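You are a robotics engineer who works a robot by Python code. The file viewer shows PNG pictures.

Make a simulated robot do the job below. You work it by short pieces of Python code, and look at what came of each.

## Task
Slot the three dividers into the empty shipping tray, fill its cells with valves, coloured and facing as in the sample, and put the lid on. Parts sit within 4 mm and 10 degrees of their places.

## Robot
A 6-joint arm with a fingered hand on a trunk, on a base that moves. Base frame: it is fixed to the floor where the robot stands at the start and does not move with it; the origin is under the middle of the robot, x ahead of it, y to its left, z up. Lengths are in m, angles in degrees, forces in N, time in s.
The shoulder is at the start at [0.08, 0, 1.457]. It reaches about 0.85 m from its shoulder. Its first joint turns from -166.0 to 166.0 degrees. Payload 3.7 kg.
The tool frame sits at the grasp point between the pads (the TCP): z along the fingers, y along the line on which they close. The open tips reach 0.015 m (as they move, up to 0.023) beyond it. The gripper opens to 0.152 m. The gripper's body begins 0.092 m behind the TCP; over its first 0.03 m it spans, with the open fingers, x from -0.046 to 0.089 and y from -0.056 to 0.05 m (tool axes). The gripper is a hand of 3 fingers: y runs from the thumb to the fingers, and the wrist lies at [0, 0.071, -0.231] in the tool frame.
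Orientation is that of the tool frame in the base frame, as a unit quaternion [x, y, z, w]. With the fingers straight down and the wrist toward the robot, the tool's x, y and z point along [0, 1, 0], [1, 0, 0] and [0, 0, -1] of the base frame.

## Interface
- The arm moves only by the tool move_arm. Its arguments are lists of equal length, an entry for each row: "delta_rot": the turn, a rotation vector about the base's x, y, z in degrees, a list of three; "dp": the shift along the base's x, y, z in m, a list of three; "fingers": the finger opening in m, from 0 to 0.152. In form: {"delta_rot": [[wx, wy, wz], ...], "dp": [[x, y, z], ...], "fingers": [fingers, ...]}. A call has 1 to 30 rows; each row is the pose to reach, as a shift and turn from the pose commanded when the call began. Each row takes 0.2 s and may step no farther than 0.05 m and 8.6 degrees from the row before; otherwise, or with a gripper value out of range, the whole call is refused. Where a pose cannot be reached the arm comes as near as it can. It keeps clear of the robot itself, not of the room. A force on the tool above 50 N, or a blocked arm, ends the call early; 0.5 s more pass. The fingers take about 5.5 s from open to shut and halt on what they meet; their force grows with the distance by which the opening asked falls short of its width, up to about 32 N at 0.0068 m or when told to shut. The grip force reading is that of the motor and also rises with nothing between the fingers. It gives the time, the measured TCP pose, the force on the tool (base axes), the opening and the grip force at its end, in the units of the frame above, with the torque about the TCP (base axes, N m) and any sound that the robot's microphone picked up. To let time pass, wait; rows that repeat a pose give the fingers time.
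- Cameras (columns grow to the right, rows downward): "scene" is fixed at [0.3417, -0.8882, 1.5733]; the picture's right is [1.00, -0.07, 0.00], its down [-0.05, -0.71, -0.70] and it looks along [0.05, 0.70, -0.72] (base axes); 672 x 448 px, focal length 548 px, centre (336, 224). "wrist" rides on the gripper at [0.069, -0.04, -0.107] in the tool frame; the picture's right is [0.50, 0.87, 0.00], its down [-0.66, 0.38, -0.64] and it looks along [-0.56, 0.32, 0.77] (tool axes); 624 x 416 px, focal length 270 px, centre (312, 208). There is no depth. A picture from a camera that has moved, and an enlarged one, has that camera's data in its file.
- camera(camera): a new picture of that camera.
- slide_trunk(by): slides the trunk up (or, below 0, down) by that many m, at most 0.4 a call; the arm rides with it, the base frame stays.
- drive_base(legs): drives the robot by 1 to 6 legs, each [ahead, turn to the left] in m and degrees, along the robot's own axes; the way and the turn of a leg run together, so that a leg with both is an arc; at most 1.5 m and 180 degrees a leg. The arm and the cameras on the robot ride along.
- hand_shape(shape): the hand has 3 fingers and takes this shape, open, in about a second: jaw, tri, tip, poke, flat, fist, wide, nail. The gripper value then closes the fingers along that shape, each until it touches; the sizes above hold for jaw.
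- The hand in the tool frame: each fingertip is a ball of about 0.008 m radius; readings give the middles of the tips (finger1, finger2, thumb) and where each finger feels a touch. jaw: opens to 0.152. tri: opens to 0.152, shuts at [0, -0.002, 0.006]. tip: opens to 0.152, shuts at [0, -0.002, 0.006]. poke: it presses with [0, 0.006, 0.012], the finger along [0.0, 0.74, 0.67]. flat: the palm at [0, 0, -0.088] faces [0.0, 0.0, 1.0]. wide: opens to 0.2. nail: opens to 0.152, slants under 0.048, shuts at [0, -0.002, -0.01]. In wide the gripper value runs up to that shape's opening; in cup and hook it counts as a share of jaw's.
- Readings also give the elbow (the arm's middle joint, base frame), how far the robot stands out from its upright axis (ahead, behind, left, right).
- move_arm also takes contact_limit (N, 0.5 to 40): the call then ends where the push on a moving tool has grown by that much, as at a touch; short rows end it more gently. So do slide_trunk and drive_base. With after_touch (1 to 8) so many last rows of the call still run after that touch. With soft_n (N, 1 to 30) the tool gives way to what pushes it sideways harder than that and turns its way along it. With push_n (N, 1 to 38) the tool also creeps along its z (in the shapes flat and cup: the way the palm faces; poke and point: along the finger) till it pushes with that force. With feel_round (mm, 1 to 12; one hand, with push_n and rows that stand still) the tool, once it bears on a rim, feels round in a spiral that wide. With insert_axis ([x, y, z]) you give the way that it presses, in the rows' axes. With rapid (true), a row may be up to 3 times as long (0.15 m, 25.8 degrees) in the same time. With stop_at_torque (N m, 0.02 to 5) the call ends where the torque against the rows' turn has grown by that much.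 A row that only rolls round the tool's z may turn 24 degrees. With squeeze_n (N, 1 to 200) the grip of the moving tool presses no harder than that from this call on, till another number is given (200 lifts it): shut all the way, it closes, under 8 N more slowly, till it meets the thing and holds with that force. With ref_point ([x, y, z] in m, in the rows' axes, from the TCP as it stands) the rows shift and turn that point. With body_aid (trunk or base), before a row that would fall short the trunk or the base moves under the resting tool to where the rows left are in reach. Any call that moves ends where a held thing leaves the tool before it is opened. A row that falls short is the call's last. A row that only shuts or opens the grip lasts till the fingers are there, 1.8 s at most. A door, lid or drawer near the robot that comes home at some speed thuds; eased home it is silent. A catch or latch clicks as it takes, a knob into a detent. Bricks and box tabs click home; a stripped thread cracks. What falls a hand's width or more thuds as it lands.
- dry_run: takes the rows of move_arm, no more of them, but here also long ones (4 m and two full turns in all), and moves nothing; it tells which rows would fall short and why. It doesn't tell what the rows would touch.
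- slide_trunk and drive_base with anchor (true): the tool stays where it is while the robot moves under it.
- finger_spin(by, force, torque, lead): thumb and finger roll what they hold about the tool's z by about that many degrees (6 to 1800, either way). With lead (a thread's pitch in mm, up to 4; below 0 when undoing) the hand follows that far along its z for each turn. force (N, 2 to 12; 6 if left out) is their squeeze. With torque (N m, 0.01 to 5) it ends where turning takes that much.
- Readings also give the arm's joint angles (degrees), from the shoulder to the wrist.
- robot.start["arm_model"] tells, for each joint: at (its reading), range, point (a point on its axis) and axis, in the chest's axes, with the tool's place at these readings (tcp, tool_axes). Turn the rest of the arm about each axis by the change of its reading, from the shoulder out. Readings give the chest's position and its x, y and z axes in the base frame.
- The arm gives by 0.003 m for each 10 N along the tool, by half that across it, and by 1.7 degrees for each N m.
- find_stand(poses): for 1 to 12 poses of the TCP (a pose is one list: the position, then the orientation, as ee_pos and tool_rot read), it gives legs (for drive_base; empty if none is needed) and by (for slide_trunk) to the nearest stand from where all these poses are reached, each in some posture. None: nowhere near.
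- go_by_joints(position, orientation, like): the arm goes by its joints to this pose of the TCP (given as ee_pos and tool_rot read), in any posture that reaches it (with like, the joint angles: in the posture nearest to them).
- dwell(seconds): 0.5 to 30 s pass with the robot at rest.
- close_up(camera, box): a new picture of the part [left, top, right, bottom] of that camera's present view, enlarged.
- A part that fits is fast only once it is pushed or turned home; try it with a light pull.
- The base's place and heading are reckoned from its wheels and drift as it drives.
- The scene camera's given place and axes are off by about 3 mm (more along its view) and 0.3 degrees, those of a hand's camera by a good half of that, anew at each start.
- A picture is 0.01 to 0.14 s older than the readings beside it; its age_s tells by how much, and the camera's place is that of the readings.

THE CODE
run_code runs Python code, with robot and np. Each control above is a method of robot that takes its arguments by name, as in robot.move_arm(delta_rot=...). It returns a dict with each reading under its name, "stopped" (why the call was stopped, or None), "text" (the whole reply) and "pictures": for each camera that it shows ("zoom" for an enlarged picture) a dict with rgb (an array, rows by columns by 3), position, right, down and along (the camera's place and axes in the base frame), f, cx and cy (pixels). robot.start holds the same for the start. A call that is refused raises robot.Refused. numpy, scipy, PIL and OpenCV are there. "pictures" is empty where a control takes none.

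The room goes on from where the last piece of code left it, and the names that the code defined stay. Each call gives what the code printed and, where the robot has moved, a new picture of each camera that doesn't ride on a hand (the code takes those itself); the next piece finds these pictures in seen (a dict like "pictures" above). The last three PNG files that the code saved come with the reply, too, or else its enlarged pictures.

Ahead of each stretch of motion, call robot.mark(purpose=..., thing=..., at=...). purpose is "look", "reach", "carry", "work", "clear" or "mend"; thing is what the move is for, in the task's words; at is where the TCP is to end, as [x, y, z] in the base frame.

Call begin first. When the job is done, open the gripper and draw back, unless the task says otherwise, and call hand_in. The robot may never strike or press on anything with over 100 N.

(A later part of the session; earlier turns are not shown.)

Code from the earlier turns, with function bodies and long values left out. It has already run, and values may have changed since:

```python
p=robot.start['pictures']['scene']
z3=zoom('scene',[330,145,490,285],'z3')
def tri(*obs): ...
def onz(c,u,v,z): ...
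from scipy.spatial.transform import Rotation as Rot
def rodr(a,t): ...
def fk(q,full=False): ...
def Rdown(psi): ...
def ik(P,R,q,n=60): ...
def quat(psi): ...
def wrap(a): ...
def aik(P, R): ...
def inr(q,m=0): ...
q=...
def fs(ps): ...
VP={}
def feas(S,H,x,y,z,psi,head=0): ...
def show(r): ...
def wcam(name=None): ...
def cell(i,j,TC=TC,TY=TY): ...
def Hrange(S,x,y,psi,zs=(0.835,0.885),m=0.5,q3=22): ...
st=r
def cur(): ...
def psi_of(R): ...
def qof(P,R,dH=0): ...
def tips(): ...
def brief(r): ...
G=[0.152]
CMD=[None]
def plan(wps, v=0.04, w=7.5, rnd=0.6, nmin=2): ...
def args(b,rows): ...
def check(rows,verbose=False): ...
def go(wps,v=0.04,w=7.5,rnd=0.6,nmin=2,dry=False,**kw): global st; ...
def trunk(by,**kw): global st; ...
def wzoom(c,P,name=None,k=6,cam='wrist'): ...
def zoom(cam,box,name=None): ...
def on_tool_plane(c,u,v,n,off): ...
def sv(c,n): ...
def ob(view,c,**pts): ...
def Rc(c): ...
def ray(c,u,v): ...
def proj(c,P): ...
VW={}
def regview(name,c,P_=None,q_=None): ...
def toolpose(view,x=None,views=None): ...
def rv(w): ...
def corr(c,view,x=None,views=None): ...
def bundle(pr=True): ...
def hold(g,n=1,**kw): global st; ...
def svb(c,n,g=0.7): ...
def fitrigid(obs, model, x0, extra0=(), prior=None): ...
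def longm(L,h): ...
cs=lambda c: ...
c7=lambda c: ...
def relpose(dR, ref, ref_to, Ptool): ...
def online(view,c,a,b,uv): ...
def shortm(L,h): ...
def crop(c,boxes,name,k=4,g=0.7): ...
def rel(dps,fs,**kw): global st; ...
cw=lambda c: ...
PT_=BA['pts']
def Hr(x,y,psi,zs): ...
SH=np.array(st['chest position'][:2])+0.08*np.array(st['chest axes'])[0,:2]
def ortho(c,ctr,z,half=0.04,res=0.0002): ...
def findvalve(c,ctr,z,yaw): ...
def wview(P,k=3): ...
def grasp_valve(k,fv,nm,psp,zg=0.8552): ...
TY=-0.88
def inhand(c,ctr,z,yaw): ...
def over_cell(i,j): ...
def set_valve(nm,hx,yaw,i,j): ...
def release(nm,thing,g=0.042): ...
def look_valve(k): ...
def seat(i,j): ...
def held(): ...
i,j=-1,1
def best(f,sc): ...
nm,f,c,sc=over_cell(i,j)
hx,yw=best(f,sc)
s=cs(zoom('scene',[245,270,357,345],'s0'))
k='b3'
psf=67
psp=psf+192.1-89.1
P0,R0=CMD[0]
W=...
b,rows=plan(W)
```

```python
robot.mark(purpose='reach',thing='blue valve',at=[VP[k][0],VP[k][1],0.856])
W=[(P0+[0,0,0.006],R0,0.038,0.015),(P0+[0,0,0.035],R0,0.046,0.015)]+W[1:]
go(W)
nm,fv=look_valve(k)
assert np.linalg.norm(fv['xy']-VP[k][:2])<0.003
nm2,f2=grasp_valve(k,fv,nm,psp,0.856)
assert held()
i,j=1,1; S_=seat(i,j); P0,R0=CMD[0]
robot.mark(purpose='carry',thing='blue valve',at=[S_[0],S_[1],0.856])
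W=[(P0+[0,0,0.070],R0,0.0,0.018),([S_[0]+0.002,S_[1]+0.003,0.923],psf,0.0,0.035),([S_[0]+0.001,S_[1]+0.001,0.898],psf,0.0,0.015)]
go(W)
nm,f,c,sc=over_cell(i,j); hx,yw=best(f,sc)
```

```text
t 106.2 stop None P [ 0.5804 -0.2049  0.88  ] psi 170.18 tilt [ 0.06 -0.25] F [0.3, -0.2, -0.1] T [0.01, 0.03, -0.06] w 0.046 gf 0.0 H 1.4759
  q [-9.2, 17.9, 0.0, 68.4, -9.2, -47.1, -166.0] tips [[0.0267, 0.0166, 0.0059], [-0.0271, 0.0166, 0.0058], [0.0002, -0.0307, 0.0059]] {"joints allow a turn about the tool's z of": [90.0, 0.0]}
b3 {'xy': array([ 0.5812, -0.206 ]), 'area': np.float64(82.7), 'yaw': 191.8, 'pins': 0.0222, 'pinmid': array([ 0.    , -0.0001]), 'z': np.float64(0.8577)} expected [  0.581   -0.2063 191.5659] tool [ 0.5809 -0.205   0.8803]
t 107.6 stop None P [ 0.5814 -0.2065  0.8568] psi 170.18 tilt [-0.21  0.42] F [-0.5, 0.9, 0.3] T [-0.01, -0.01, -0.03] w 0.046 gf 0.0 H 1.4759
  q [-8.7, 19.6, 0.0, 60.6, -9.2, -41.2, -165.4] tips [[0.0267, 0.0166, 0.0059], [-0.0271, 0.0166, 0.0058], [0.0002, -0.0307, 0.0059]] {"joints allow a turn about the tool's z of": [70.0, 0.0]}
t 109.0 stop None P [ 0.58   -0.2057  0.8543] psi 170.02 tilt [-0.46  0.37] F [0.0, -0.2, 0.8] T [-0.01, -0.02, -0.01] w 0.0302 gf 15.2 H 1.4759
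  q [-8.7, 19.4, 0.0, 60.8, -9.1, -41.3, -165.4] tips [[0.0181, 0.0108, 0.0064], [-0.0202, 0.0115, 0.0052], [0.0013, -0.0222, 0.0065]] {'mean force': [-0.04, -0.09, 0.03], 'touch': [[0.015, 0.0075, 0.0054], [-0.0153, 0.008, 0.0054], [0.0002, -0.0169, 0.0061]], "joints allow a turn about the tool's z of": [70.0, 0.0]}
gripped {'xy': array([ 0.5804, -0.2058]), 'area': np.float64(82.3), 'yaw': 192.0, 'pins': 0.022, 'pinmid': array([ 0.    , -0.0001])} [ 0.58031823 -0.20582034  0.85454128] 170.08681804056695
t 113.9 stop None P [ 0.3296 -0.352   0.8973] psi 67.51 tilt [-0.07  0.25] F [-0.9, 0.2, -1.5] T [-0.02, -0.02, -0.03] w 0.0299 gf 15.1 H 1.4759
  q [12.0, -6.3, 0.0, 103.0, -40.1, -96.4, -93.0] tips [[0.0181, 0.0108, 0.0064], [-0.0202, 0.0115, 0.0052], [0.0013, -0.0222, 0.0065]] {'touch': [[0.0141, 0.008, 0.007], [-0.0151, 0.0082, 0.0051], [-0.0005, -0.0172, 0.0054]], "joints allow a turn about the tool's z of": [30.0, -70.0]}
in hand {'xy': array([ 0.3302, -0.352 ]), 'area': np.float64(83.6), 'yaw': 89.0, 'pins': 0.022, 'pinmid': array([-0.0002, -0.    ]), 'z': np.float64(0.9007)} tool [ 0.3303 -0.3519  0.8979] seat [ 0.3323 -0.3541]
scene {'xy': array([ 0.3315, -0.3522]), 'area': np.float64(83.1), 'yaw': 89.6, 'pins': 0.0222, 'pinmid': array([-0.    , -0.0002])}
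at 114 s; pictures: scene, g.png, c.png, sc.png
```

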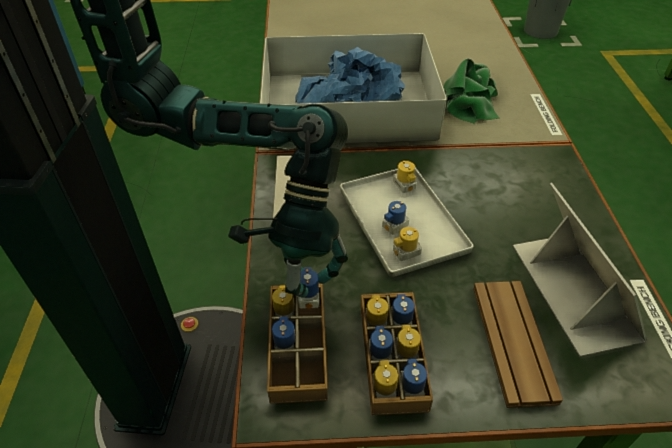

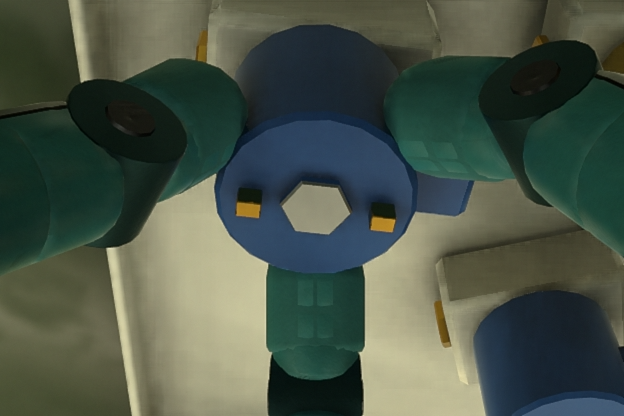

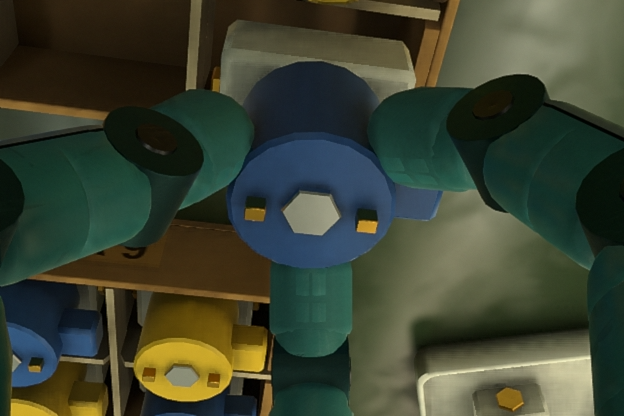

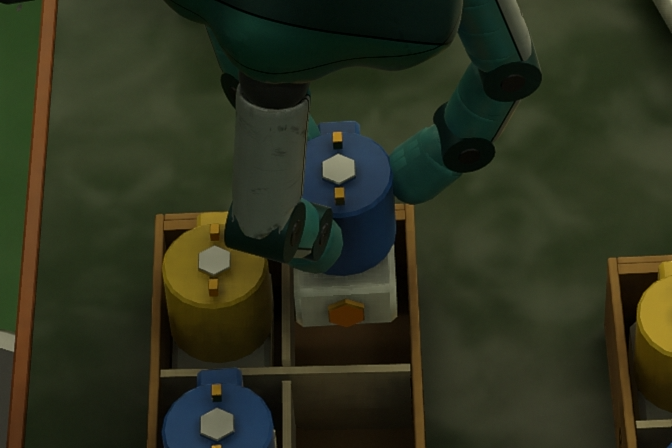

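```python
def best(f,sc):
    hx=np.array([f['xy'][0],f['xy'][1],f['z']]); g=findvalve(sc,hx[:2],hx[2],89); print('scene',g)
    good=lambda a: a is not None and np.abs(a['pinmid']).max()<0.0005 and abs(a['area']-83)<5
    ys=[a['yaw'] for a in (f,g) if good(a)]
    if good(g): hx[:2]=[g['xy'][0],0.6*g['xy'][1]+0.4*f['xy'][1]]
    return hx,(float(np.mean(ys)) if ys else 89.1)
hx,yw=best(f,sc)
A,RA=set_valve(nm,hx+[0.0003,0,0],yw,i,j)
nm,f,c,sc=over_cell(i,j); hx,yw=best(f,sc); print(hx[:2]-seat(i,j),hx[2])
```

```text
scene {'xy': array([ 0.3315, -0.3522]), 'area': np.float64(83.1), 'yaw': 89.6, 'pins': 0.0222, 'pinmid': array([-0.    , -0.0002])}
t 116.9 stop stopped in row 11: the force on the tool changed by as much as was asked; the commanded pose now lies on the row's line, as far along as the tool got P [ 0.3336 -0.3537  0.8551] psi 66.93 tilt [-0.09  0.14] F [0.3, -0.2, 0.5] T [-0.03, -0.02, 0.01] w 0.0299 gf 15.0 H 1.4759
  q [12.2, -5.0, 0.0, 92.3, -39.8, -89.3, -86.8] tips [[0.0181, 0.0108, 0.0064], [-0.0202, 0.0115, 0.0052], [0.0013, -0.0222, 0.0065]] {'touch': [[0.0146, 0.008, 0.0058], [-0.0158, 0.0079, 0.0048], [0.0005, -0.0174, 0.0068]], "joints allow a turn about the tool's z of": [50.0, -70.0], 'stopped in row 11': "the force on the tool changed by as much as was asked; the commanded pose now lies on the row's line, as far along as the tool got"}
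in hand {'xy': array([ 0.3339, -0.3537]), 'area': np.float64(82.9), 'yaw': 88.8, 'pins': 0.0219, 'pinmid': array([-0.0001, -0.    ]), 'z': np.float64(0.8585)} tool [ 0.3341 -0.3537  0.8553] seat [ 0.3323 -0.3541]
scene {'xy': array([ 0.3337, -0.3549]), 'area': np.float64(83.1), 'yaw': 89.3, 'pins': 0.022, 'pinmid': array([-0.    , -0.0001])}
[ 0.00138404 -0.00029196] 0.8585
at 117 s; pictures: scene, c.png, sc.png
```

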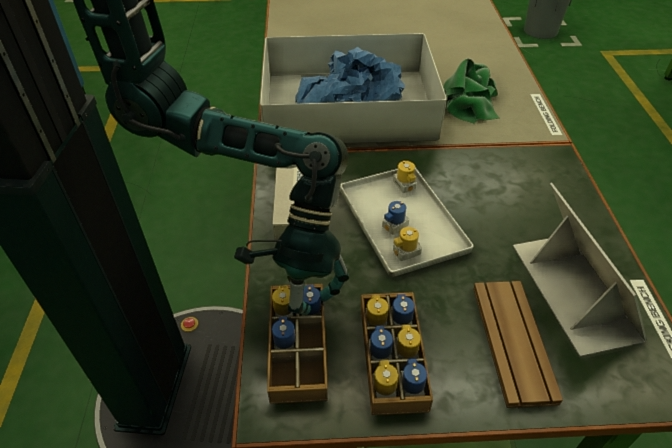

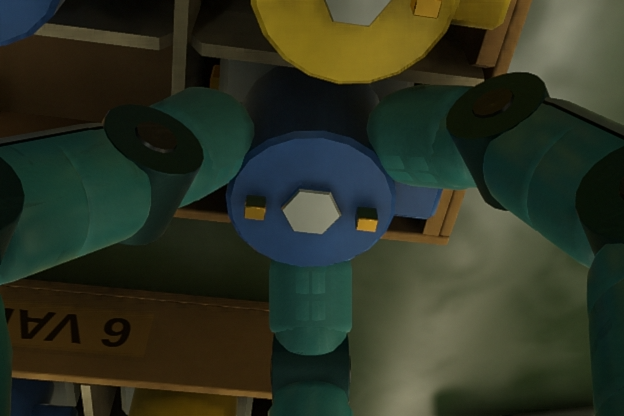

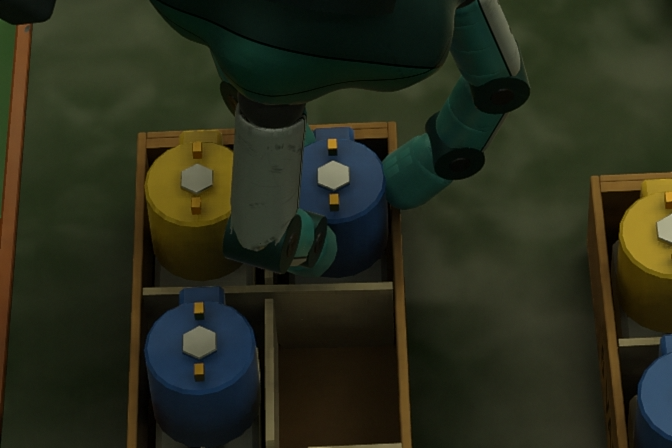

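```python
release(nm,'blue valve')
def addtilt(b,rows,lim=-113.0):
    n=len(rows); Tl=np.zeros((n,3))
    def j6(i,t):
        q=qof(rows[i][0],rv(t)@rows[i][1]); return None if q is None else q[4]
    def fix(i,t):
        for _ in range(80):
            a=j6(i,t)
            if a is None or a>=lim: break
            g=np.array([(j6(i,t+1e-3*e) or a)-a for e in np.eye(3)[:2]]+[0]); t=t+np.radians(0.3)*g/np.linalg.norm(g)
        return t
    for it in range(14):
        for i in range(n-1): Tl[i]=fix(i,Tl[i])
        if it<13:
            Z=np.r_[np.zeros((1,3)),Tl]; Z[1:-1]=0.25*Z[:-2]+0.5*Z[1:-1]+0.25*Z[2:]; Tl=Z[1:]
    out=[(r_[0],rv(t)@r_[1],r_[2]) for r_,t in zip(rows,Tl)]
    Rs=[b[1]]+[a[1] for a in out]
    print('max tilt',np.degrees(np.linalg.norm(Tl,axis=1)).max().round(1),'max step',max(np.degrees(Rot.from_matrix(Rs[i+1]@Rs[i].T).magnitude()) for i in range(n)).round(2))
    return out
def run(b,rows,**kw):
    global st
    assert check(rows)
    st=robot.move_arm(**args(b,rows),**kw); G[0]=rows[-1][2]
    CMD[0]=None if st['stopped'] else (rows[-1][0],rows[-1][1]); brief(st)
k='y3'; psf=190; psp=psf+199.0-89.1-360
P0,R0=CMD[0]
W=[(P0+[0,0,0.030],R0,0.046,0.015),([0.47,-0.28,0.888],40,0.046,0.04),([VP[k][0],VP[k][1],0.886],psp+15,0.046),([VP[k][0],VP[k][1],0.879],psp,0.046,0.015)]
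b,rows=plan(W,w=7.5); rows=addtilt(b,rows); check(rows,True); print(robot.dry_run(**args(b,rows))['text'])
```

```text
t 118.2 stop None P [ 0.3334 -0.3537  0.8549] psi 66.93 tilt [-0.07  0.25] F [0.4, 0.7, 0.1] T [0.01, 0.0, -0.03] w 0.0411 gf 0.1 H 1.4759
  q [12.3, -5.0, 0.0, 92.3, -39.8, -89.2, -86.8] tips [[0.0247, 0.0134, 0.0061], [-0.024, 0.0138, 0.006], [0.0001, -0.0292, 0.0059]] {'mean force': [-0.18, 0.0, 1.01], "joints allow a turn about the tool's z of": [50.0, -70.0]}
max tilt 17.7 max step 22.58
0 [ 0.334 -0.354  0.86 ] 67 [ 12.  -5.  93. -40. -90. -87.] 
1 [ 0.334 -0.354  0.87 ] 67 [ 12.  -5.  96. -40. -92. -89.] 
2 [ 0.341 -0.35   0.881] 66 [ 11.  -4.  98. -40. -95. -88.] 
3 [ 0.366 -0.337  0.886] 61 [   7.   -1.   95.  -39. -101.  -82.] 
4 [ 0.399 -0.319  0.887] 54 [   4.    5.   89.  -37. -106.  -72.] 
5 [ 0.432 -0.3    0.887] 47 [   1.   10.   82.  -33. -110.  -63.] 
6 [ 0.46  -0.285  0.888] 41 [  -1.   14.   77.  -28. -111.  -54.] 
7 [ 0.473 -0.277  0.888] 34 [  -0.   16.   75.  -23. -112.  -46.] 
8 [ 0.477 -0.272  0.888] 26 [   2.   15.   76.  -17. -113.  -41.] 
9 [ 0.481 -0.268  0.888] 18 [   5.   15.   76.  -10. -113.  -37.] 
10 [ 0.485 -0.264  0.887] 12 [   4.   40.   28.   -8. -112.  -30.] 
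11 [ 0.489 -0.26   0.887] 5 [   2.   41.   26.   -6. -113.  -18.] 
12 [ 0.493 -0.256  0.887] -2 [   1.   42.   24.   -2. -112.   -9.] 
13 [ 0.497 -0.251  0.887] -10 [   1.   42.   25.    1. -112.   -0.] 
14 [ 0.501 -0.247  0.887] -17 [   1.   41.   28.    6. -113.    8.] 
15 [ 0.505 -0.243  0.886] -24 [   1.   39.   32.   10. -113.   15.] 
16 [ 0.509 -0.239  0.886] -31 [   1.   37.   35.   15. -113.   22.] 
17 [ 0.512 -0.235  0.886] -38 [   2.   36.   39.   19. -112.   29.] 
18 [ 0.515 -0.232  0.885] -46 [   2.   34.   42.   23. -110.   36.] 
19 [ 0.516 -0.231  0.882] -53 [   3.   32.   45.   26. -108.   43.] 
20 [ 0.516 -0.231  0.88 ] -58 [   4.   31.   47.   28. -106.   47.] 
21 [ 0.516 -0.231  0.879] -60 [   4.   30.   48.   29. -106.   49.] 
would fall short: row 11, 12, 13, 14, 15, 16, 17, 18, 19 (row 11: joint 5 at its end (1 is at the shoulder); short by 0.004 m and 19.0 degrees; another posture of the arm reaches the last pose; with body_aid the robot looks for a place from which the rows are in reach)
fingertips at the last pose, as now bent (base frame): [[0.542, -0.231, 0.873], [0.5, -0.256, 0.873], [0.499, -0.206, 0.873]]
at 118 s; pictures: scene
```

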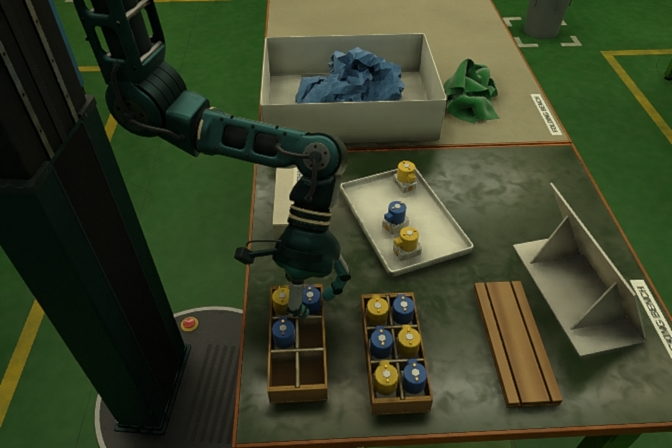

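```python
for z in (0.88,0.89,0.9,0.92,0.94):
    print(z,[(d,None if (q:=qof([SH[0]+d,SH[1],z],Rdown(0))) is None else (round(q[2]),round(q[4]))) for d in (0.38,0.39,0.40,0.41,0.42,0.43,0.44)])
W=[(P0+[0,0,0.028],R0,0.046,0.015),([0.503,-0.278,0.884],48,0.046,0.04),([0.506,-0.255,0.883],-8,0.046),([VP[k][0],VP[k][1],0.880],psp,0.046)]
b,rows=plan(W,w=7.5); check(rows,True); print(robot.dry_run(**args(b,rows))['text'])
```

```text
0.88 [(0.38, (48, -118)), (0.39, (43, -116)), (0.4, (36, -112)), (0.41, (26, -107)), (0.42, None), (0.43, None), (0.44, None)]
0.89 [(0.38, (52, -121)), (0.39, (47, -119)), (0.4, (41, -116)), (0.41, (34, -113)), (0.42, (21, -106)), (0.43, None), (0.44, None)]
0.9 [(0.38, (55, -124)), (0.39, (51, -122)), (0.4, (46, -120)), (0.41, (39, -117)), (0.42, (31, -112)), (0.43, None), (0.44, None)]
0.92 [(0.38, (61, -129)), (0.39, (57, -127)), (0.4, (53, -125)), (0.41, (48, -123)), (0.42, (42, -120)), (0.43, (34, -116)), (0.44, (22, -110))]
0.94 [(0.38, (66, -134)), (0.39, (63, -132)), (0.4, (59, -130)), (0.41, (54, -128)), (0.42, (49, -126)), (0.43, (44, -123)), (0.44, (37, -120))]
0 [ 0.334 -0.354  0.86 ] 67 [ 12.  -5.  93. -40. -90. -87.] 
1 [ 0.335 -0.353  0.87 ] 67 [ 12.  -5.  96. -40. -92. -89.] 
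2 [ 0.345 -0.349  0.881] 66 [ 10.  -4.  96. -40. -96. -88.] 
3 [ 0.375 -0.335  0.883] 62 [   6.    1.   92.  -39. -100.  -82.] 
4 [ 0.411 -0.319  0.884] 58 [   2.    8.   84.  -38. -104.  -75.] 
5 [ 0.448 -0.303  0.884] 54 [  -1.   14.   75.  -36. -107.  -67.] 
6 [ 0.482 -0.287  0.884] 50 [  -3.   22.   63.  -34. -107.  -59.] 
7 [ 0.501 -0.278  0.884] 44 [  -4.   27.   54.  -30. -108.  -51.] 
8 [ 0.504 -0.273  0.884] 37 [  -4.   29.   50.  -27. -110.  -44.] 
9 [ 0.504 -0.27   0.884] 30 [  -4.   31.   48.  -23. -111.  -37.] 
10 [ 0.504 -0.267  0.884] 22 [  -3.   32.   45.  -19. -113.  -30.] 
11 [ 0.505 -0.264  0.883] 15 [  -2.   34.   43.  -15. -113.  -22.] 
12 [ 0.505 -0.261  0.883] 7 [  -2.   35.   41.  -10. -114.  -15.] 
13 [ 0.506 -0.258  0.883] 0 [  -1.   35.   40.   -5. -114.   -8.] 
14 [ 0.506 -0.255  0.883] -8 [  -0.   35.   39.   -1. -114.   -1.] 
15 [ 0.507 -0.252  0.883] -15 [   0.   36.   38.    4. -114.    6.] 
16 [ 0.509 -0.248  0.882] -23 [   1.   35.   39.    9. -113.   13.] 
17 [ 0.51  -0.245  0.882] -30 [   2.   35.   40.   13. -112.   20.] 
18 [ 0.512 -0.241  0.881] -38 [   2.   34.   41.   18. -111.   28.] 
19 [ 0.513 -0.238  0.881] -45 [   3.   33.   43.   22. -110.   35.] 
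20 [ 0.515 -0.235  0.88 ] -53 [   3.   31.   46.   26. -108.   42.] 
21 [ 0.516 -0.232  0.88 ] -58 [   4.   30.   48.   28. -107.   46.] 
22 [ 0.516 -0.231  0.88 ] -60 [   4.   30.   49.   30. -106.   49.] 
every row is in reach
fingertips at the last pose, as now bent (base frame): [[0.542, -0.231, 0.874], [0.5, -0.256, 0.874], [0.499, -0.206, 0.874]]
at 118 s; pictures: scene
```

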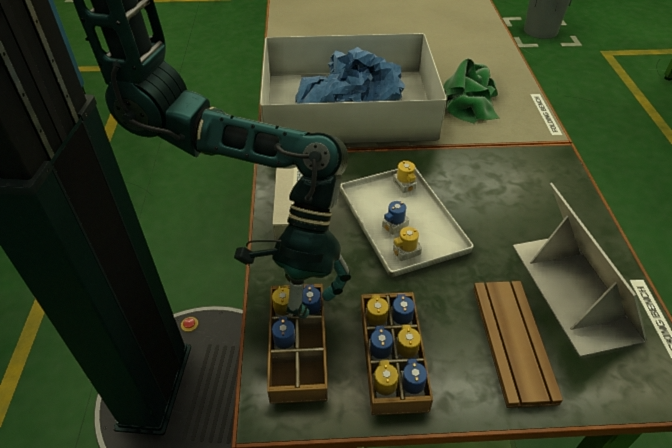

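```python
robot.mark(purpose='reach',thing='yellow valve',at=[VP[k][0],VP[k][1],0.856])
W=[(P0+[0,0,0.032],R0,0.046,0.015),([0.504,-0.278,0.884],48,0.046,0.04),([0.509,-0.255,0.883],-8,0.046),([VP[k][0],VP[k][1],0.880],psp,0.046)]
go(W)
nm,fv=look_valve(k)
assert not st['stopped'] and np.linalg.norm(fv['xy']-VP[k][:2])<0.003
s=cs(zoom('scene',[245,270,357,345])); print([(findvalve(s,seat(*a),0.8581,89)['xy']-seat(*a)).round(4) for a in ((-1,1),(1,1),(-1,0))])
nm2,f2=grasp_valve(k,fv,nm,psp,0.856)
assert held()
i,j=1,0; S_=seat(i,j); P0,R0=CMD[0]
W=[(P0+[0,0,0.03],R0,0.0,0.018),(P0+[-0.005,-0.003,0.070],psp-14,0.0,0.018),([S_[0]+0.002,S_[1]+0.001,0.925],psf,0.0,0.035),([S_[0]+0.001,S_[1],0.898],psf,0.0,0.012)]
b,rows=plan(W); print(len(rows),check(rows,True),robot.dry_run(**args(b,rows))['text'])
```

```text
t 123.4 stop None P [ 0.5147 -0.2313  0.8783] psi -60.34 tilt [-0.14  0.08] F [1.1, 0.2, 0.0] T [-0.04, 0.02, 0.01] w 0.0465 gf 0.1 H 1.4759
  q [3.9, 29.4, 0.0, 49.1, 29.6, -105.9, 48.8] tips [[0.0267, 0.0152, 0.0057], [-0.0273, 0.0156, 0.0056], [-0.0001, -0.0306, 0.0062]] {"joints allow a turn about the tool's z of": [120.0, -230.0]}
y3 {'xy': array([ 0.5167, -0.2283]), 'area': np.float64(82.8), 'yaw': 202.5, 'pins': 0.0205, 'pinmid': array([0.0009, 0.002 ]), 'z': np.float64(0.8602)} expected [  0.516   -0.2311 198.4349] tool [ 0.5147 -0.2309  0.8787]
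[array([-0.0005,  0.0008]), array([ 0.0014, -0.0005]), array([ 0.0009, -0.0014])]
t 124.8 stop None P [ 0.5157 -0.229   0.8582] psi -60.09 tilt [-0.14  0.08] F [-0.1, -0.1, 0.0] T [0.0, -0.02, 0.02] w 0.0465 gf 0.0 H 1.4759
  q [3.4, 32.4, 0.0, 38.4, 28.9, -99.0, 45.2] tips [[0.0267, 0.0152, 0.0057], [-0.0273, 0.0156, 0.0056], [-0.0001, -0.0306, 0.0062]] {"joints allow a turn about the tool's z of": [120.0, -30.0]}
t 126.2 stop None P [ 0.5156 -0.2291  0.857 ] psi -60.09 tilt [-0.14  0.08] F [-0.4, 0.3, 0.6] T [-0.02, -0.02, -0.01] w 0.0296 gf 10.1 H 1.4759
  q [3.6, 32.4, 0.0, 38.4, 28.8, -99.1, 45.1] tips [[0.0184, 0.011, 0.0062], [-0.0214, 0.0121, 0.0061], [0.0001, -0.0207, 0.0045]] {'mean force': [0.02, -0.17, 0.27], 'touch': [[0.0138, 0.0088, 0.0061], [-0.0162, 0.0099, 0.0068], [0.0005, -0.0142, 0.0048]], "joints allow a turn about the tool's z of": [120.0, -30.0]}
gripped {'xy': array([ 0.516 , -0.2322]), 'area': np.float64(87.6), 'yaw': 200.2, 'pins': 0.0217, 'pinmid': array([0.0008, 0.0023])} [ 0.51636322 -0.22959346  0.85697018] -60.154104770878476
0 [ 0.518 -0.228  0.863] -60 [   3.   32.   41.   29. -101.   46.] 
1 [ 0.518 -0.229  0.875] -60 [   3.   30.   47.   29. -104.   48.] 
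2 [ 0.517 -0.229  0.893] -63 [   4.   28.   55.   31. -108.   53.] 
3 [ 0.515 -0.23   0.911] -68 [   5.   26.   63.   34. -110.   61.] 
4 [ 0.51  -0.235  0.924] -75 [   6.   23.   70.   37. -111.   68.] 
5 [ 0.498 -0.247  0.927] -82 [   8.   20.   76.   38. -110.   74.] 
6 [ 0.484 -0.261  0.927] -90 [  11.   17.   81.   39. -109.   79.] 
7 [ 0.47  -0.275  0.927] -97 [  15.   14.   85.   40. -107.   83.] 
8 [ 0.456 -0.289  0.927] -105 [  18.   11.   89.   41. -105.   87.] 
9 [ 0.442 -0.303  0.926] -112 [  21.    9.   92.   41. -103.   91.] 
10 [ 0.428 -0.317  0.926] -120 [  25.    6.   95.   41. -101.   94.] 
11 [ 0.414 -0.332  0.926] -127 [ 28.   4.  98.  41. -99.  98.] 
12 [ 0.4   -0.346  0.926] -135 [ 32.   2. 100.  40. -97. 101.] 
13 [ 0.386 -0.36   0.926] -142 [ 35.   1. 102.  40. -94. 104.] 
14 [ 0.372 -0.374  0.925] -149 [ 39.  -1. 103.  39. -92. 107.] 
15 [ 0.358 -0.388  0.925] -157 [ 42.  -2. 105.  38. -90. 110.] 
16 [ 0.344 -0.402  0.925] -164 [ 45.  -3. 106.  37. -87. 113.] 
17 [ 0.335 -0.411  0.92 ] -169 [ 48.  -4. 105.  37. -85. 115.] 
18 [ 0.333 -0.413  0.91 ] -170 [ 48.  -4. 103.  37. -83. 114.] 
19 [ 0.333 -0.414  0.902] -170 [ 48.  -4. 101.  37. -81. 113.] 
20 [ 0.332 -0.414  0.898] -170 [ 48.  -4. 101.  37. -81. 112.] 
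21 True every row is in reach
fingertips at the last pose, as now bent (base frame): [[0.323, -0.435, 0.892], [0.315, -0.396, 0.892], [0.35, -0.411, 0.893]]
at 126 s; pictures: scene, c.png, g.png
```

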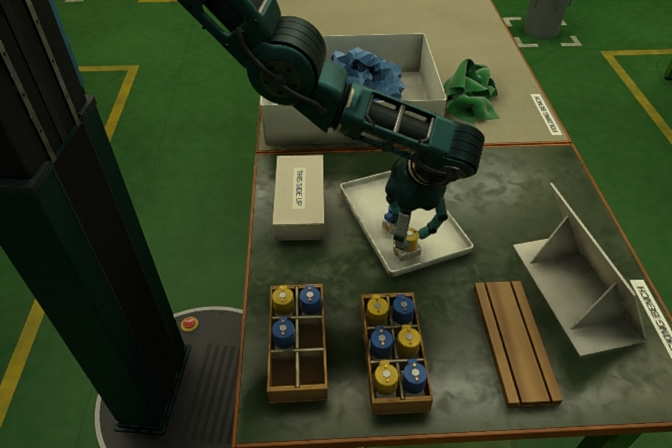

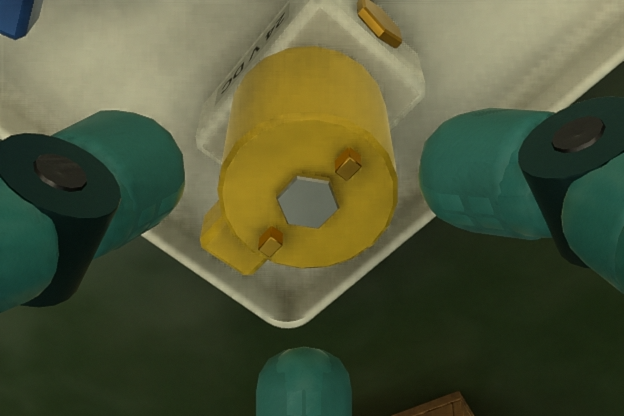

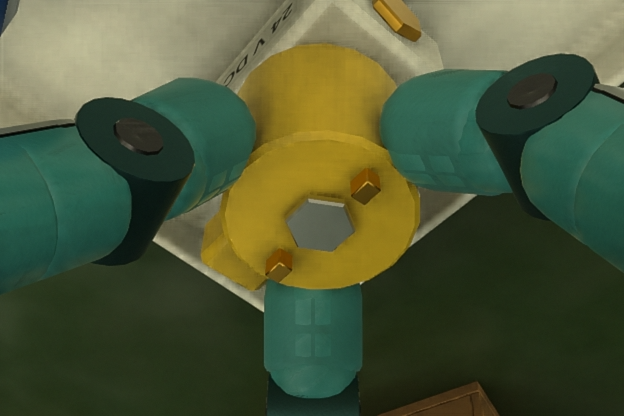

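```python
robot.mark(purpose='carry',thing='yellow valve',at=[S_[0],S_[1],0.857])
go(W)
nm,f,c,sc=over_cell(i,j); hx,yw=best(f,sc)
```

```text
t 130.9 stop None P [ 0.3295 -0.4144  0.8962] psi -169.93 tilt [0.32 0.03] F [0.6, 0.6, -1.2] T [-0.02, 0.02, 0.01] w 0.0298 gf 15.0 H 1.4759
  q [49.1, -4.1, 0.0, 100.4, 37.4, -81.1, 111.1] tips [[0.0192, 0.0116, 0.0056], [-0.0208, 0.0116, 0.0052], [0.0001, -0.0207, 0.0045]] {'touch': [[0.0153, 0.0098, 0.0053], [-0.0158, 0.0096, 0.0058], [-0.0005, -0.0149, 0.0049]], "joints allow a turn about the tool's z of": [50.0, -50.0]}
in hand {'xy': array([ 0.3282, -0.4132]), 'area': np.float64(82.8), 'yaw': 79.0, 'pins': 0.0209, 'pinmid': array([-0.0018,  0.0008]), 'z': np.float64(0.8977)} tool [ 0.3305 -0.4146  0.8968] seat [ 0.3314 -0.4139]
scene {'xy': array([ 0.3278, -0.4134]), 'area': np.float64(82.8), 'yaw': 89.5, 'pins': 0.022, 'pinmid': array([-0.,  0.])}
at 131 s; pictures: scene, c.png, sc.png
```

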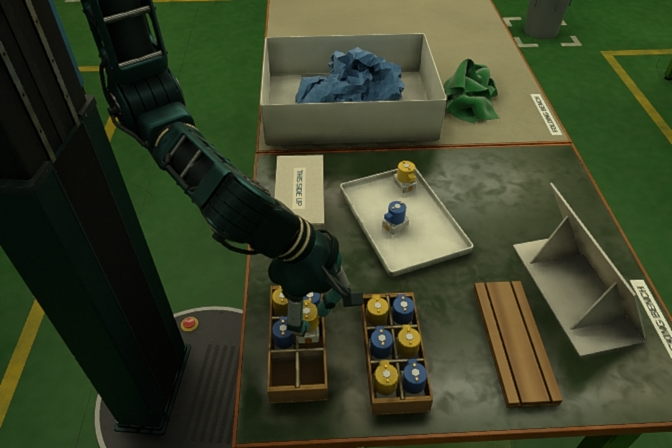

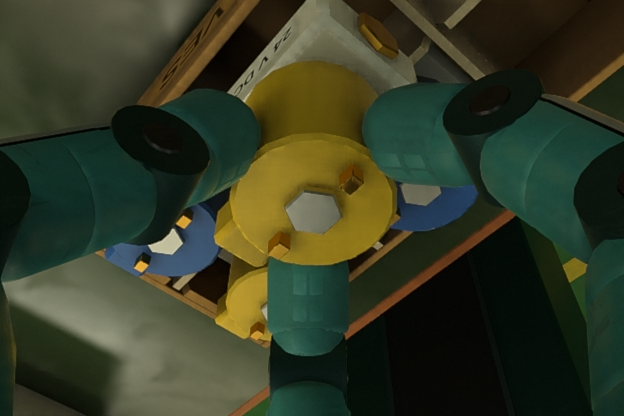

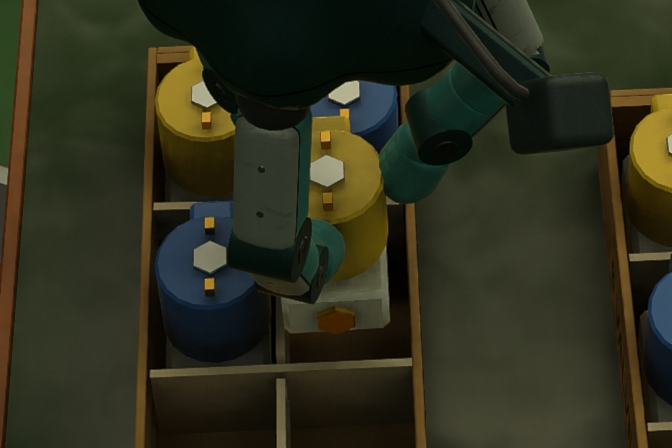

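```python
print('base edge',onz(sc,337,331.5,hx[2]-0.054))
def set_valve2(nm,hx,yaw,i,j):
    Pt,Rt=VW[nm]; dR=rodr([0,0,1],np.radians(90+TY-yaw)); S_=seat(i,j)
    A,RA=relpose(dR,hx,[S_[0],S_[1],0.8581],Pt)
    go([(A+[0,0,0.037],RA,0.0),(A+[0,0,0.008],RA,0.0)],v=0.005,contact_limit=3)
    if st['stopped']: return
    nm,f,c,sc=over_cell(i,j); hx,yw=best(f,sc); e=S_-hx[:2]; print('err',e)
    e=np.where(np.abs(e)>0.0006,e*0.8,0) if np.abs(e).max()<0.003 else e*0
    A=A+np.r_[e,0]
    go([(A+[0,0,0.004],RA,0.0),(A+[0,0,-0.002],RA,0.0)],v=0.003,contact_limit=3)
set_valve2(nm,hx,yw,i,j)
nm,f,c,sc=over_cell(i,j); hx,yw=best(f,sc); print(hx[:2]-seat(i,j),hx[2])
```

```text
base edge [ 0.328  -0.4347  0.8437]
t 133.2 stop None P [ 0.3339 -0.4164  0.8669] psi -170.43 tilt [0.32 0.03] F [0.2, -0.3, -2.2] T [0.0, 0.0, -0.03] w 0.0301 gf 15.4 H 1.4759
  q [48.4, -3.3, 0.0, 92.8, 38.0, -75.0, 107.8] tips [[0.0192, 0.0116, 0.0056], [-0.0208, 0.0116, 0.0052], [0.0001, -0.0207, 0.0045]] {'touch': [[0.0142, 0.0094, 0.0056], [-0.0165, 0.011, 0.005], [-0.0002, -0.0149, 0.0056]], "joints allow a turn about the tool's z of": [50.0, -70.0]}
in hand {'xy': array([ 0.332 , -0.4135]), 'area': np.float64(82.8), 'yaw': 78.4, 'pins': 0.0206, 'pinmid': array([-0.0018,  0.0009]), 'z': np.float64(0.867)} tool [ 0.3342 -0.415   0.8661] seat [ 0.3314 -0.4139]
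scene {'xy': array([ 0.3319, -0.4145]), 'area': np.float64(81.9), 'yaw': 89.0, 'pins': 0.0221, 'pinmid': array([-0.0001, -0.    ])}
err [-0.00050247  0.00017901]
t 134.9 stop None P [ 0.3337 -0.415   0.8563] psi -170.43 tilt [0.32 0.03] F [-0.3, 0.9, 0.5] T [0.03, -0.01, 0.01] w 0.0296 gf 15.1 H 1.476
  q [48.4, -3.0, 0.0, 90.4, 38.4, -73.2, 106.4] tips [[0.0192, 0.0116, 0.0056], [-0.0208, 0.0116, 0.0052], [0.0001, -0.0207, 0.0045]] {'touch': [[0.0139, 0.009, 0.0054], [-0.0152, 0.0102, 0.005], [-0.0001, -0.0146, 0.0048]], "joints allow a turn about the tool's z of": [50.0, -80.0]}
in hand {'xy': array([ 0.3317, -0.4134]), 'area': np.float64(83.0), 'yaw': 78.9, 'pins': 0.0209, 'pinmid': array([-0.0018,  0.0009]), 'z': np.float64(0.8575)} tool [ 0.3336 -0.4149  0.8565] seat [ 0.3314 -0.4139]
scene {'xy': array([ 0.3322, -0.4142]), 'area': np.float64(82.7), 'yaw': 89.2, 'pins': 0.0221, 'pinmid': array([-0.,  0.])}
[8.02465062e-04 4.09883357e-05] 0.8575
at 135 s; pictures: scene, c.png, sc.png
```

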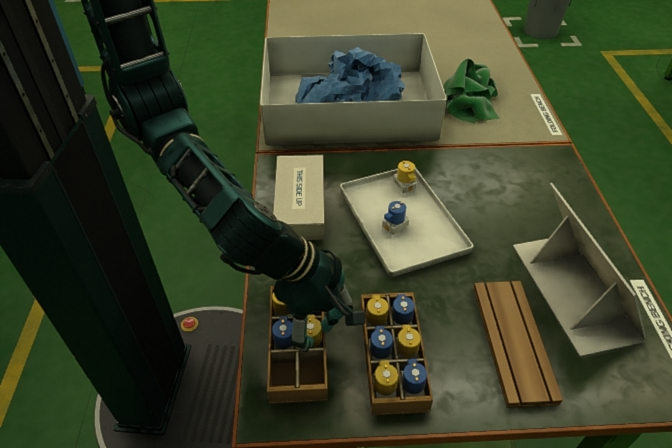

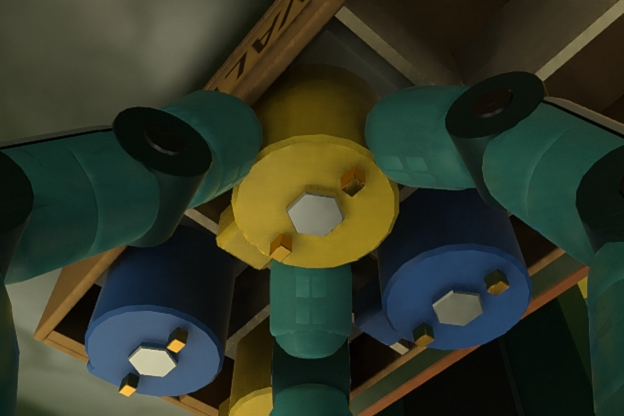

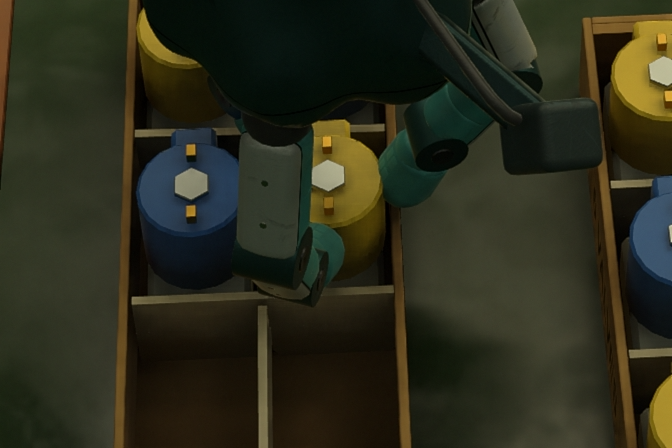

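```python
release(nm,'yellow valve',0.044)
k='y1'; psf=76; psp=psf+291.0-89.1
print(qof([VP[k][0],VP[k][1],0.855],Rdown(psp)))
robot.mark(purpose='reach',thing='yellow valve',at=[VP[k][0],VP[k][1],0.856])
P0,R0=CMD[0]
W=[(P0+[0,0,0.035],R0,0.046,0.015),([VP[k][0]-0.005,VP[k][1]-0.01,0.898],psp,0.046),([VP[k][0]+0.001,VP[k][1],0.879],psp,0.046,0.015)]
b,rows=plan(W); ok=check(rows,True); t=robot.dry_run(**args(b,rows))['text']; print(t)
assert ok and t.startswith('every')
go(W)
nm,fv=look_valve(k)
```

```text
t 136.0 stop None P [ 0.3335 -0.415   0.8559] psi -170.43 tilt [0.24 0.1 ] F [0.1, -1.6, -0.3] T [0.02, 0.01, 0.0] w 0.0442 gf 0.0 H 1.4759
  q [48.4, -3.0, 0.0, 90.3, 38.4, -73.2, 106.4] tips [[0.0261, 0.0152, 0.0064], [-0.0274, 0.0165, 0.0064], [0.0, -0.0304, 0.0064]] {'mean force': [0.0, 0.29, 0.72], "joints allow a turn about the tool's z of": [50.0, -80.0]}
[-18.88109915  31.38670709  39.90473599  41.82463854 -74.40952346
  79.29538184]
0 [ 0.336 -0.415  0.861] -170 [ 48.  -3.  92.  38. -74. 108.] 
1 [ 0.336 -0.414  0.871] -170 [ 48.  -3.  94.  37. -75. 109.] 
2 [ 0.338 -0.412  0.884] -170 [ 47.  -4.  97.  37. -78. 111.] 
3 [ 0.347 -0.395  0.891] -166 [ 44.  -4.  99.  37. -80. 111.] 
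4 [ 0.363 -0.367  0.892] -159 [ 38.  -5. 100.  37. -81. 110.] 
5 [ 0.379 -0.337  0.893] -151 [ 32.  -5. 100.  38. -81. 109.] 
6 [ 0.396 -0.308  0.893] -144 [ 26.  -4. 100.  38. -82. 109.] 
7 [ 0.412 -0.278  0.894] -137 [ 19.  -3.  99.  38. -83. 108.] 
8 [ 0.429 -0.249  0.894] -129 [ 13.  -1.  97.  38. -83. 107.] 
9 [ 0.445 -0.219  0.895] -122 [  7.   1.  94.  38. -84. 106.] 
10 [ 0.462 -0.189  0.896] -115 [  2.   4.  91.  39. -85. 104.] 
11 [ 0.478 -0.16   0.896] -107 [ -3.   8.  86.  39. -85. 102.] 
12 [ 0.495 -0.13   0.897] -100 [ -8.  12.  81.  39. -86.  99.] 
13 [ 0.511 -0.101  0.897] -93 [-12.  17.  74.  40. -86.  95.] 
14 [ 0.527 -0.073  0.897] -86 [-16.  22.  65.  40. -86.  91.] 
15 [ 0.537 -0.055  0.891] -83 [-18.  26.  57.  40. -84.  87.] 
16 [ 0.54  -0.049  0.883] -82 [-19.  28.  53.  40. -82.  85.] 
17 [ 0.541 -0.047  0.879] -82 [-19.  29.  50.  41. -80.  85.] 
every row is in reach
fingertips at the last pose, as now bent (base frame): [[0.567, -0.059, 0.873], [0.515, -0.067, 0.873], [0.535, -0.018, 0.873]]
t 140.0 stop None P [ 0.5406 -0.0463  0.8796] psi -82.32 tilt [ 0.12 -0.11] F [0.3, -0.5, -0.5] T [0.0, 0.02, -0.01] w 0.0466 gf 0.0 H 1.4759
  q [-19.0, 28.1, 0.0, 51.6, 40.5, -80.5, 85.2] tips [[0.0267, 0.016, 0.0061], [-0.0273, 0.0155, 0.0058], [0.0, -0.0304, 0.0061]] {"joints allow a turn about the tool's z of": [70.0, -30.0]}
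y1 {'xy': array([ 0.5415, -0.0461]), 'area': np.float64(82.9), 'yaw': 289.7, 'pins': 0.0207, 'pinmid': array([-0.0036, -0.0003]), 'z': np.float64(0.86)} expected [ 5.405000e-01 -4.680000e-02  2.918014e+02] tool [ 0.5407 -0.047   0.88  ]
at 140 s; pictures: scene, c.png
```

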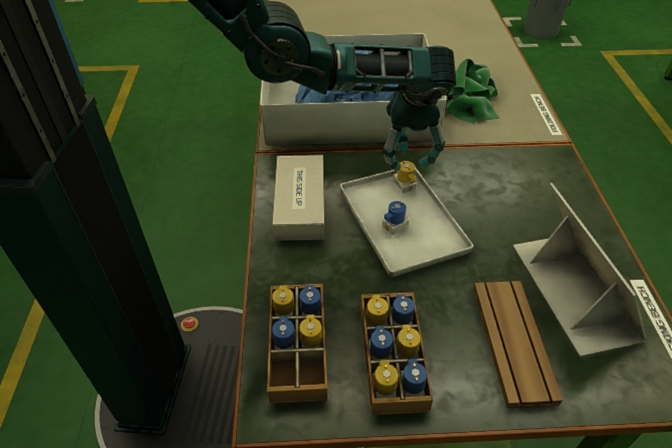

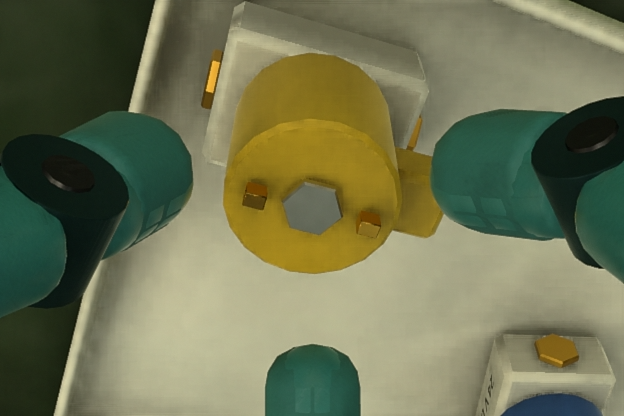

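```python
e=onz(c,312,209,0.8575); print(e)
fv=dict(xy=(e[:2]+np.array(VP[k][:2]))/2,yaw=291.0)
s=cs(zoom('scene',[245,280,357,355])); print([(findvalve(s,seat(*a),0.8581,89)['xy']-seat(*a)).round(4) for a in ((-1,1),(1,1),(-1,0),(1,0))])
nm2,f2=grasp_valve(k,fv,nm,psp,0.8555)
assert held()
i,j=-1,-1; S_=seat(i,j); P0,R0=CMD[0]
def pol(d,phi,z): return [SH[0]+d*np.cos(np.radians(phi)),SH[1]+d*np.sin(np.radians(phi)),z]
W1=[(P0+[0,0,0.028],R0,0.0,0.018),(pol(0.424,18,0.890),330,0.0),(pol(0.414,17,0.890),377,0.0),(pol(0.412,16,0.900),420,0.0),(pol(0.385,10,0.924),psf+360,0.0,0.03),([S_[0]+0.002,S_[1]+0.001,0.925],psf,0.0,0.045)]
b,rows=plan(W1,w=8.3); print(len(rows)); ok=check(rows,True)
```

```text
[ 0.3331 -0.4143  0.8575]
[array([-0.0005,  0.0008]), array([ 0.0014, -0.0005]), array([ 0.0009, -0.0014]), array([ 0.0008, -0.0008])]
t 145.5 stop None P [ 0.4422 -0.2305  0.8666] psi -81.18 tilt [ 2.33 -0.39] F [3.5, 5.1, 29.5] T [-0.32, -0.71, 0.18] w 0.0471 gf 0.0 H 1.4754
  q [8.7, 9.2, 0.0, 78.1, 36.5, -102.7, 66.2] tips [[0.0231, 0.0128, 0.0029], [-0.0273, 0.0155, 0.0058], [0.0, -0.0304, 0.0061]] {'touch': [[0.0216, 0.0165, 0.0099], None, None], "joints allow a turn about the tool's z of": [100.0, -30.0]}
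t 150.8 stop None P [ 0.4417 -0.2307  0.8654] psi -81.41 tilt [ 1.86 -0.32] F [5.3, 3.1, 23.2] T [-0.28, -0.57, 0.17] w 0.0149 gf 3.0 H 1.4761
  q [8.8, 9.3, 0.0, 77.4, 36.5, -102.5, 66.1] tips [[0.0206, 0.0117, 0.0014], [-0.0064, 0.003, 0.0062], [0.0002, -0.0093, 0.0053]] {'mean force': [5.21, 4.06, 24.36], 'touch': [[0.0188, 0.0156, 0.0085], None, None], "joints allow a turn about the tool's z of": [100.0, -30.0]}
gripped {'xy': array([ 0.4461, -0.2314]), 'area': np.float64(19.0), 'yaw': 293.1, 'pins': 0.0153, 'pinmid': array([ 0.003 , -0.0071])} [ 0.44196112 -0.23097567  0.86532106] -81.36213917761799
Traceback (most recent call last):
  File "code71", line 6, in <module>
    assert held()
           ~~~~^^
AssertionError
at 151 s; pictures: scene, g.png
```

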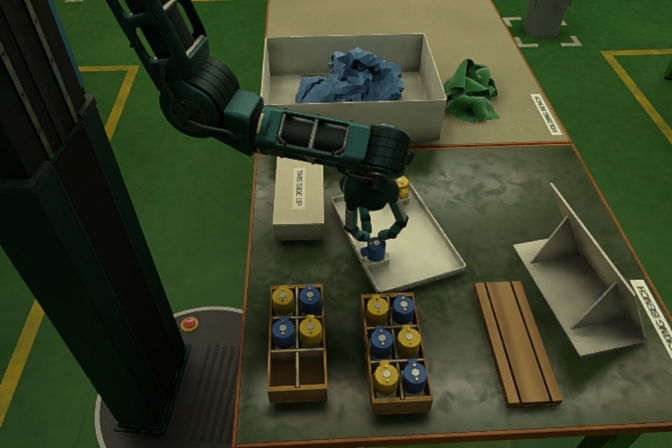

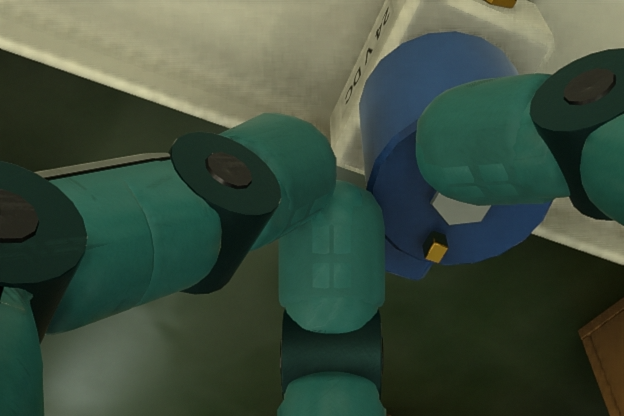

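```python
m0=zoom('scene',[320,170,490,295],'m0')
P0,R0=CMD[0]; print(P0)
robot.mark(purpose='mend',thing='blue valve',at=[0.441,-0.2305,0.895])
go([([0.440,P0[1],0.872],R0,0.015,0.008),([0.440,P0[1],0.895],R0,0.046,0.012)])
m1=zoom('scene',[320,170,490,295],'m1'); wm=wcam('wm')
```

```text
[ 0.43754493 -0.2304103   0.85446282]
t 154.5 stop None P [ 0.4377 -0.2321  0.895 ] psi -81.62 tilt [-0.12  0.11] F [-0.6, 0.0, -0.1] T [0.0, 0.01, 0.03] w 0.0465 gf 0.0 H 1.4756
  q [8.9, 9.1, 0.0, 84.4, 37.8, -109.3, 71.8] tips [[0.0276, 0.0161, 0.0061], [-0.0273, 0.0162, 0.0059], [-0.0002, -0.0308, 0.0062]] {"joints allow a turn about the tool's z of": [100.0, -10.0]}
at 155 s; pictures: scene, m0.png, m1.png, wm.png
```

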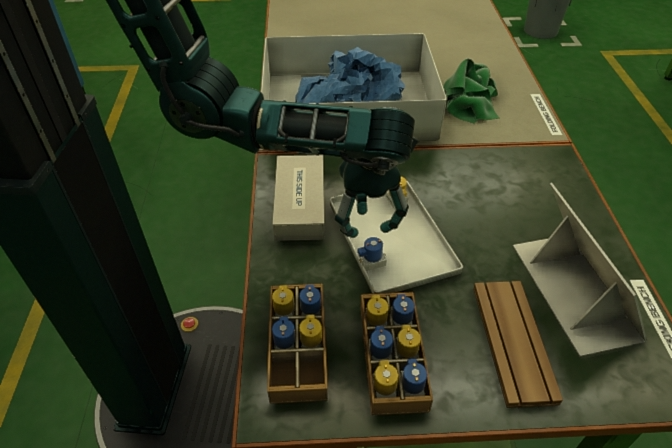

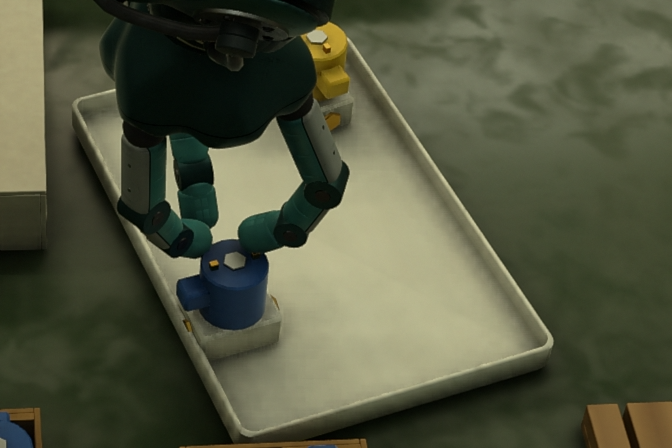

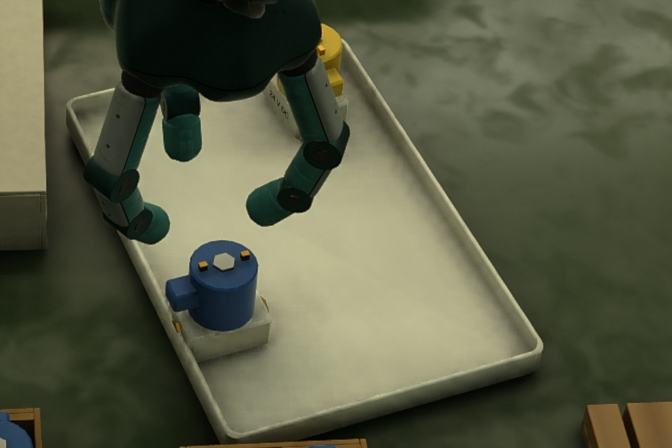

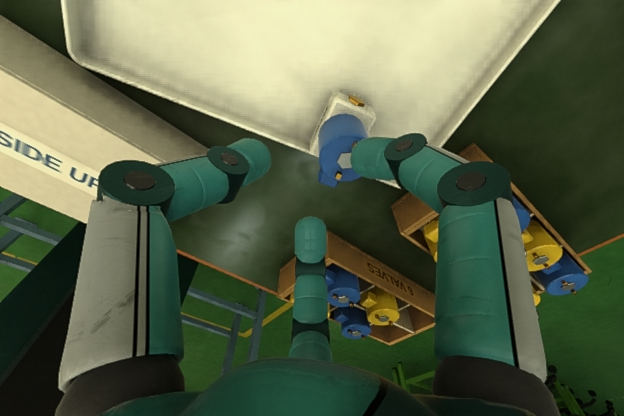

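```python
zr=0.816
old=np.array([onz(cs(z3),*a,zr) for a in [(114,125),(275,408),(537,320)]]); new=np.array([onz(cs(m1),*a,zr) for a in [(68,101),(226,437),(542,349)]])
print(old,new); co=(old[0]+old[2])/2; cn=(new[0]+new[2])/2
ang=lambda a:np.degrees(np.arctan2(*(a[0]-a[1])[1::-1]))
print('pan shift',cn-co,np.linalg.norm(cn-co),'turn',ang(new)-ang(old),ang(new))
q=onz(cs(m1),224,261,0.8575); sb=cs(wzoom(cs(p),q,'sb',cam='scene')); fb=findvalve(sb,q[:2],0.8575,195); print(fb)
ss=cs(zoom('scene',[330,265,480,365],'ss')); print([(findvalve(ss,PT_[n][:2],0.8581,89)['xy']-PT_[n][:2]).round(4) for n in ('hFL','hFR','hML','hMR')])
regview('wm',wm); print('rim z',tri((cs(m1),68,101),(corr(wm,'wm'),69,57)))
sl=zoom('scene',[245,150,357,245],'sl')
```

```text
[[ 0.4073 -0.0467  0.816 ]
 [ 0.4777 -0.2854  0.816 ]
 [ 0.6374 -0.2317  0.816 ]] [[ 0.3832 -0.0874  0.816 ]
 [ 0.4434 -0.3256  0.816 ]
 [ 0.606  -0.2829  0.816 ]]
pan shift [-0.02775 -0.04595  0.     ] 0.05367927905626154 turn -2.2491152640188403 104.18330042707629
{'xy': array([ 0.4494, -0.2505]), 'area': np.float64(83.4), 'yaw': 194.8, 'pins': 0.022, 'pinmid': array([-0.    , -0.0002])}
[array([ 0.0001, -0.0001]), array([ 0.0001, -0.    ]), array([ 0.0001, -0.0001]), array([ 0.0002, -0.    ])]
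rim z (array([ 0.3828, -0.0874,  0.8169]), [0.0007, 0.0007])
at 155 s; pictures: sb.png, ss.png, sl.png
```

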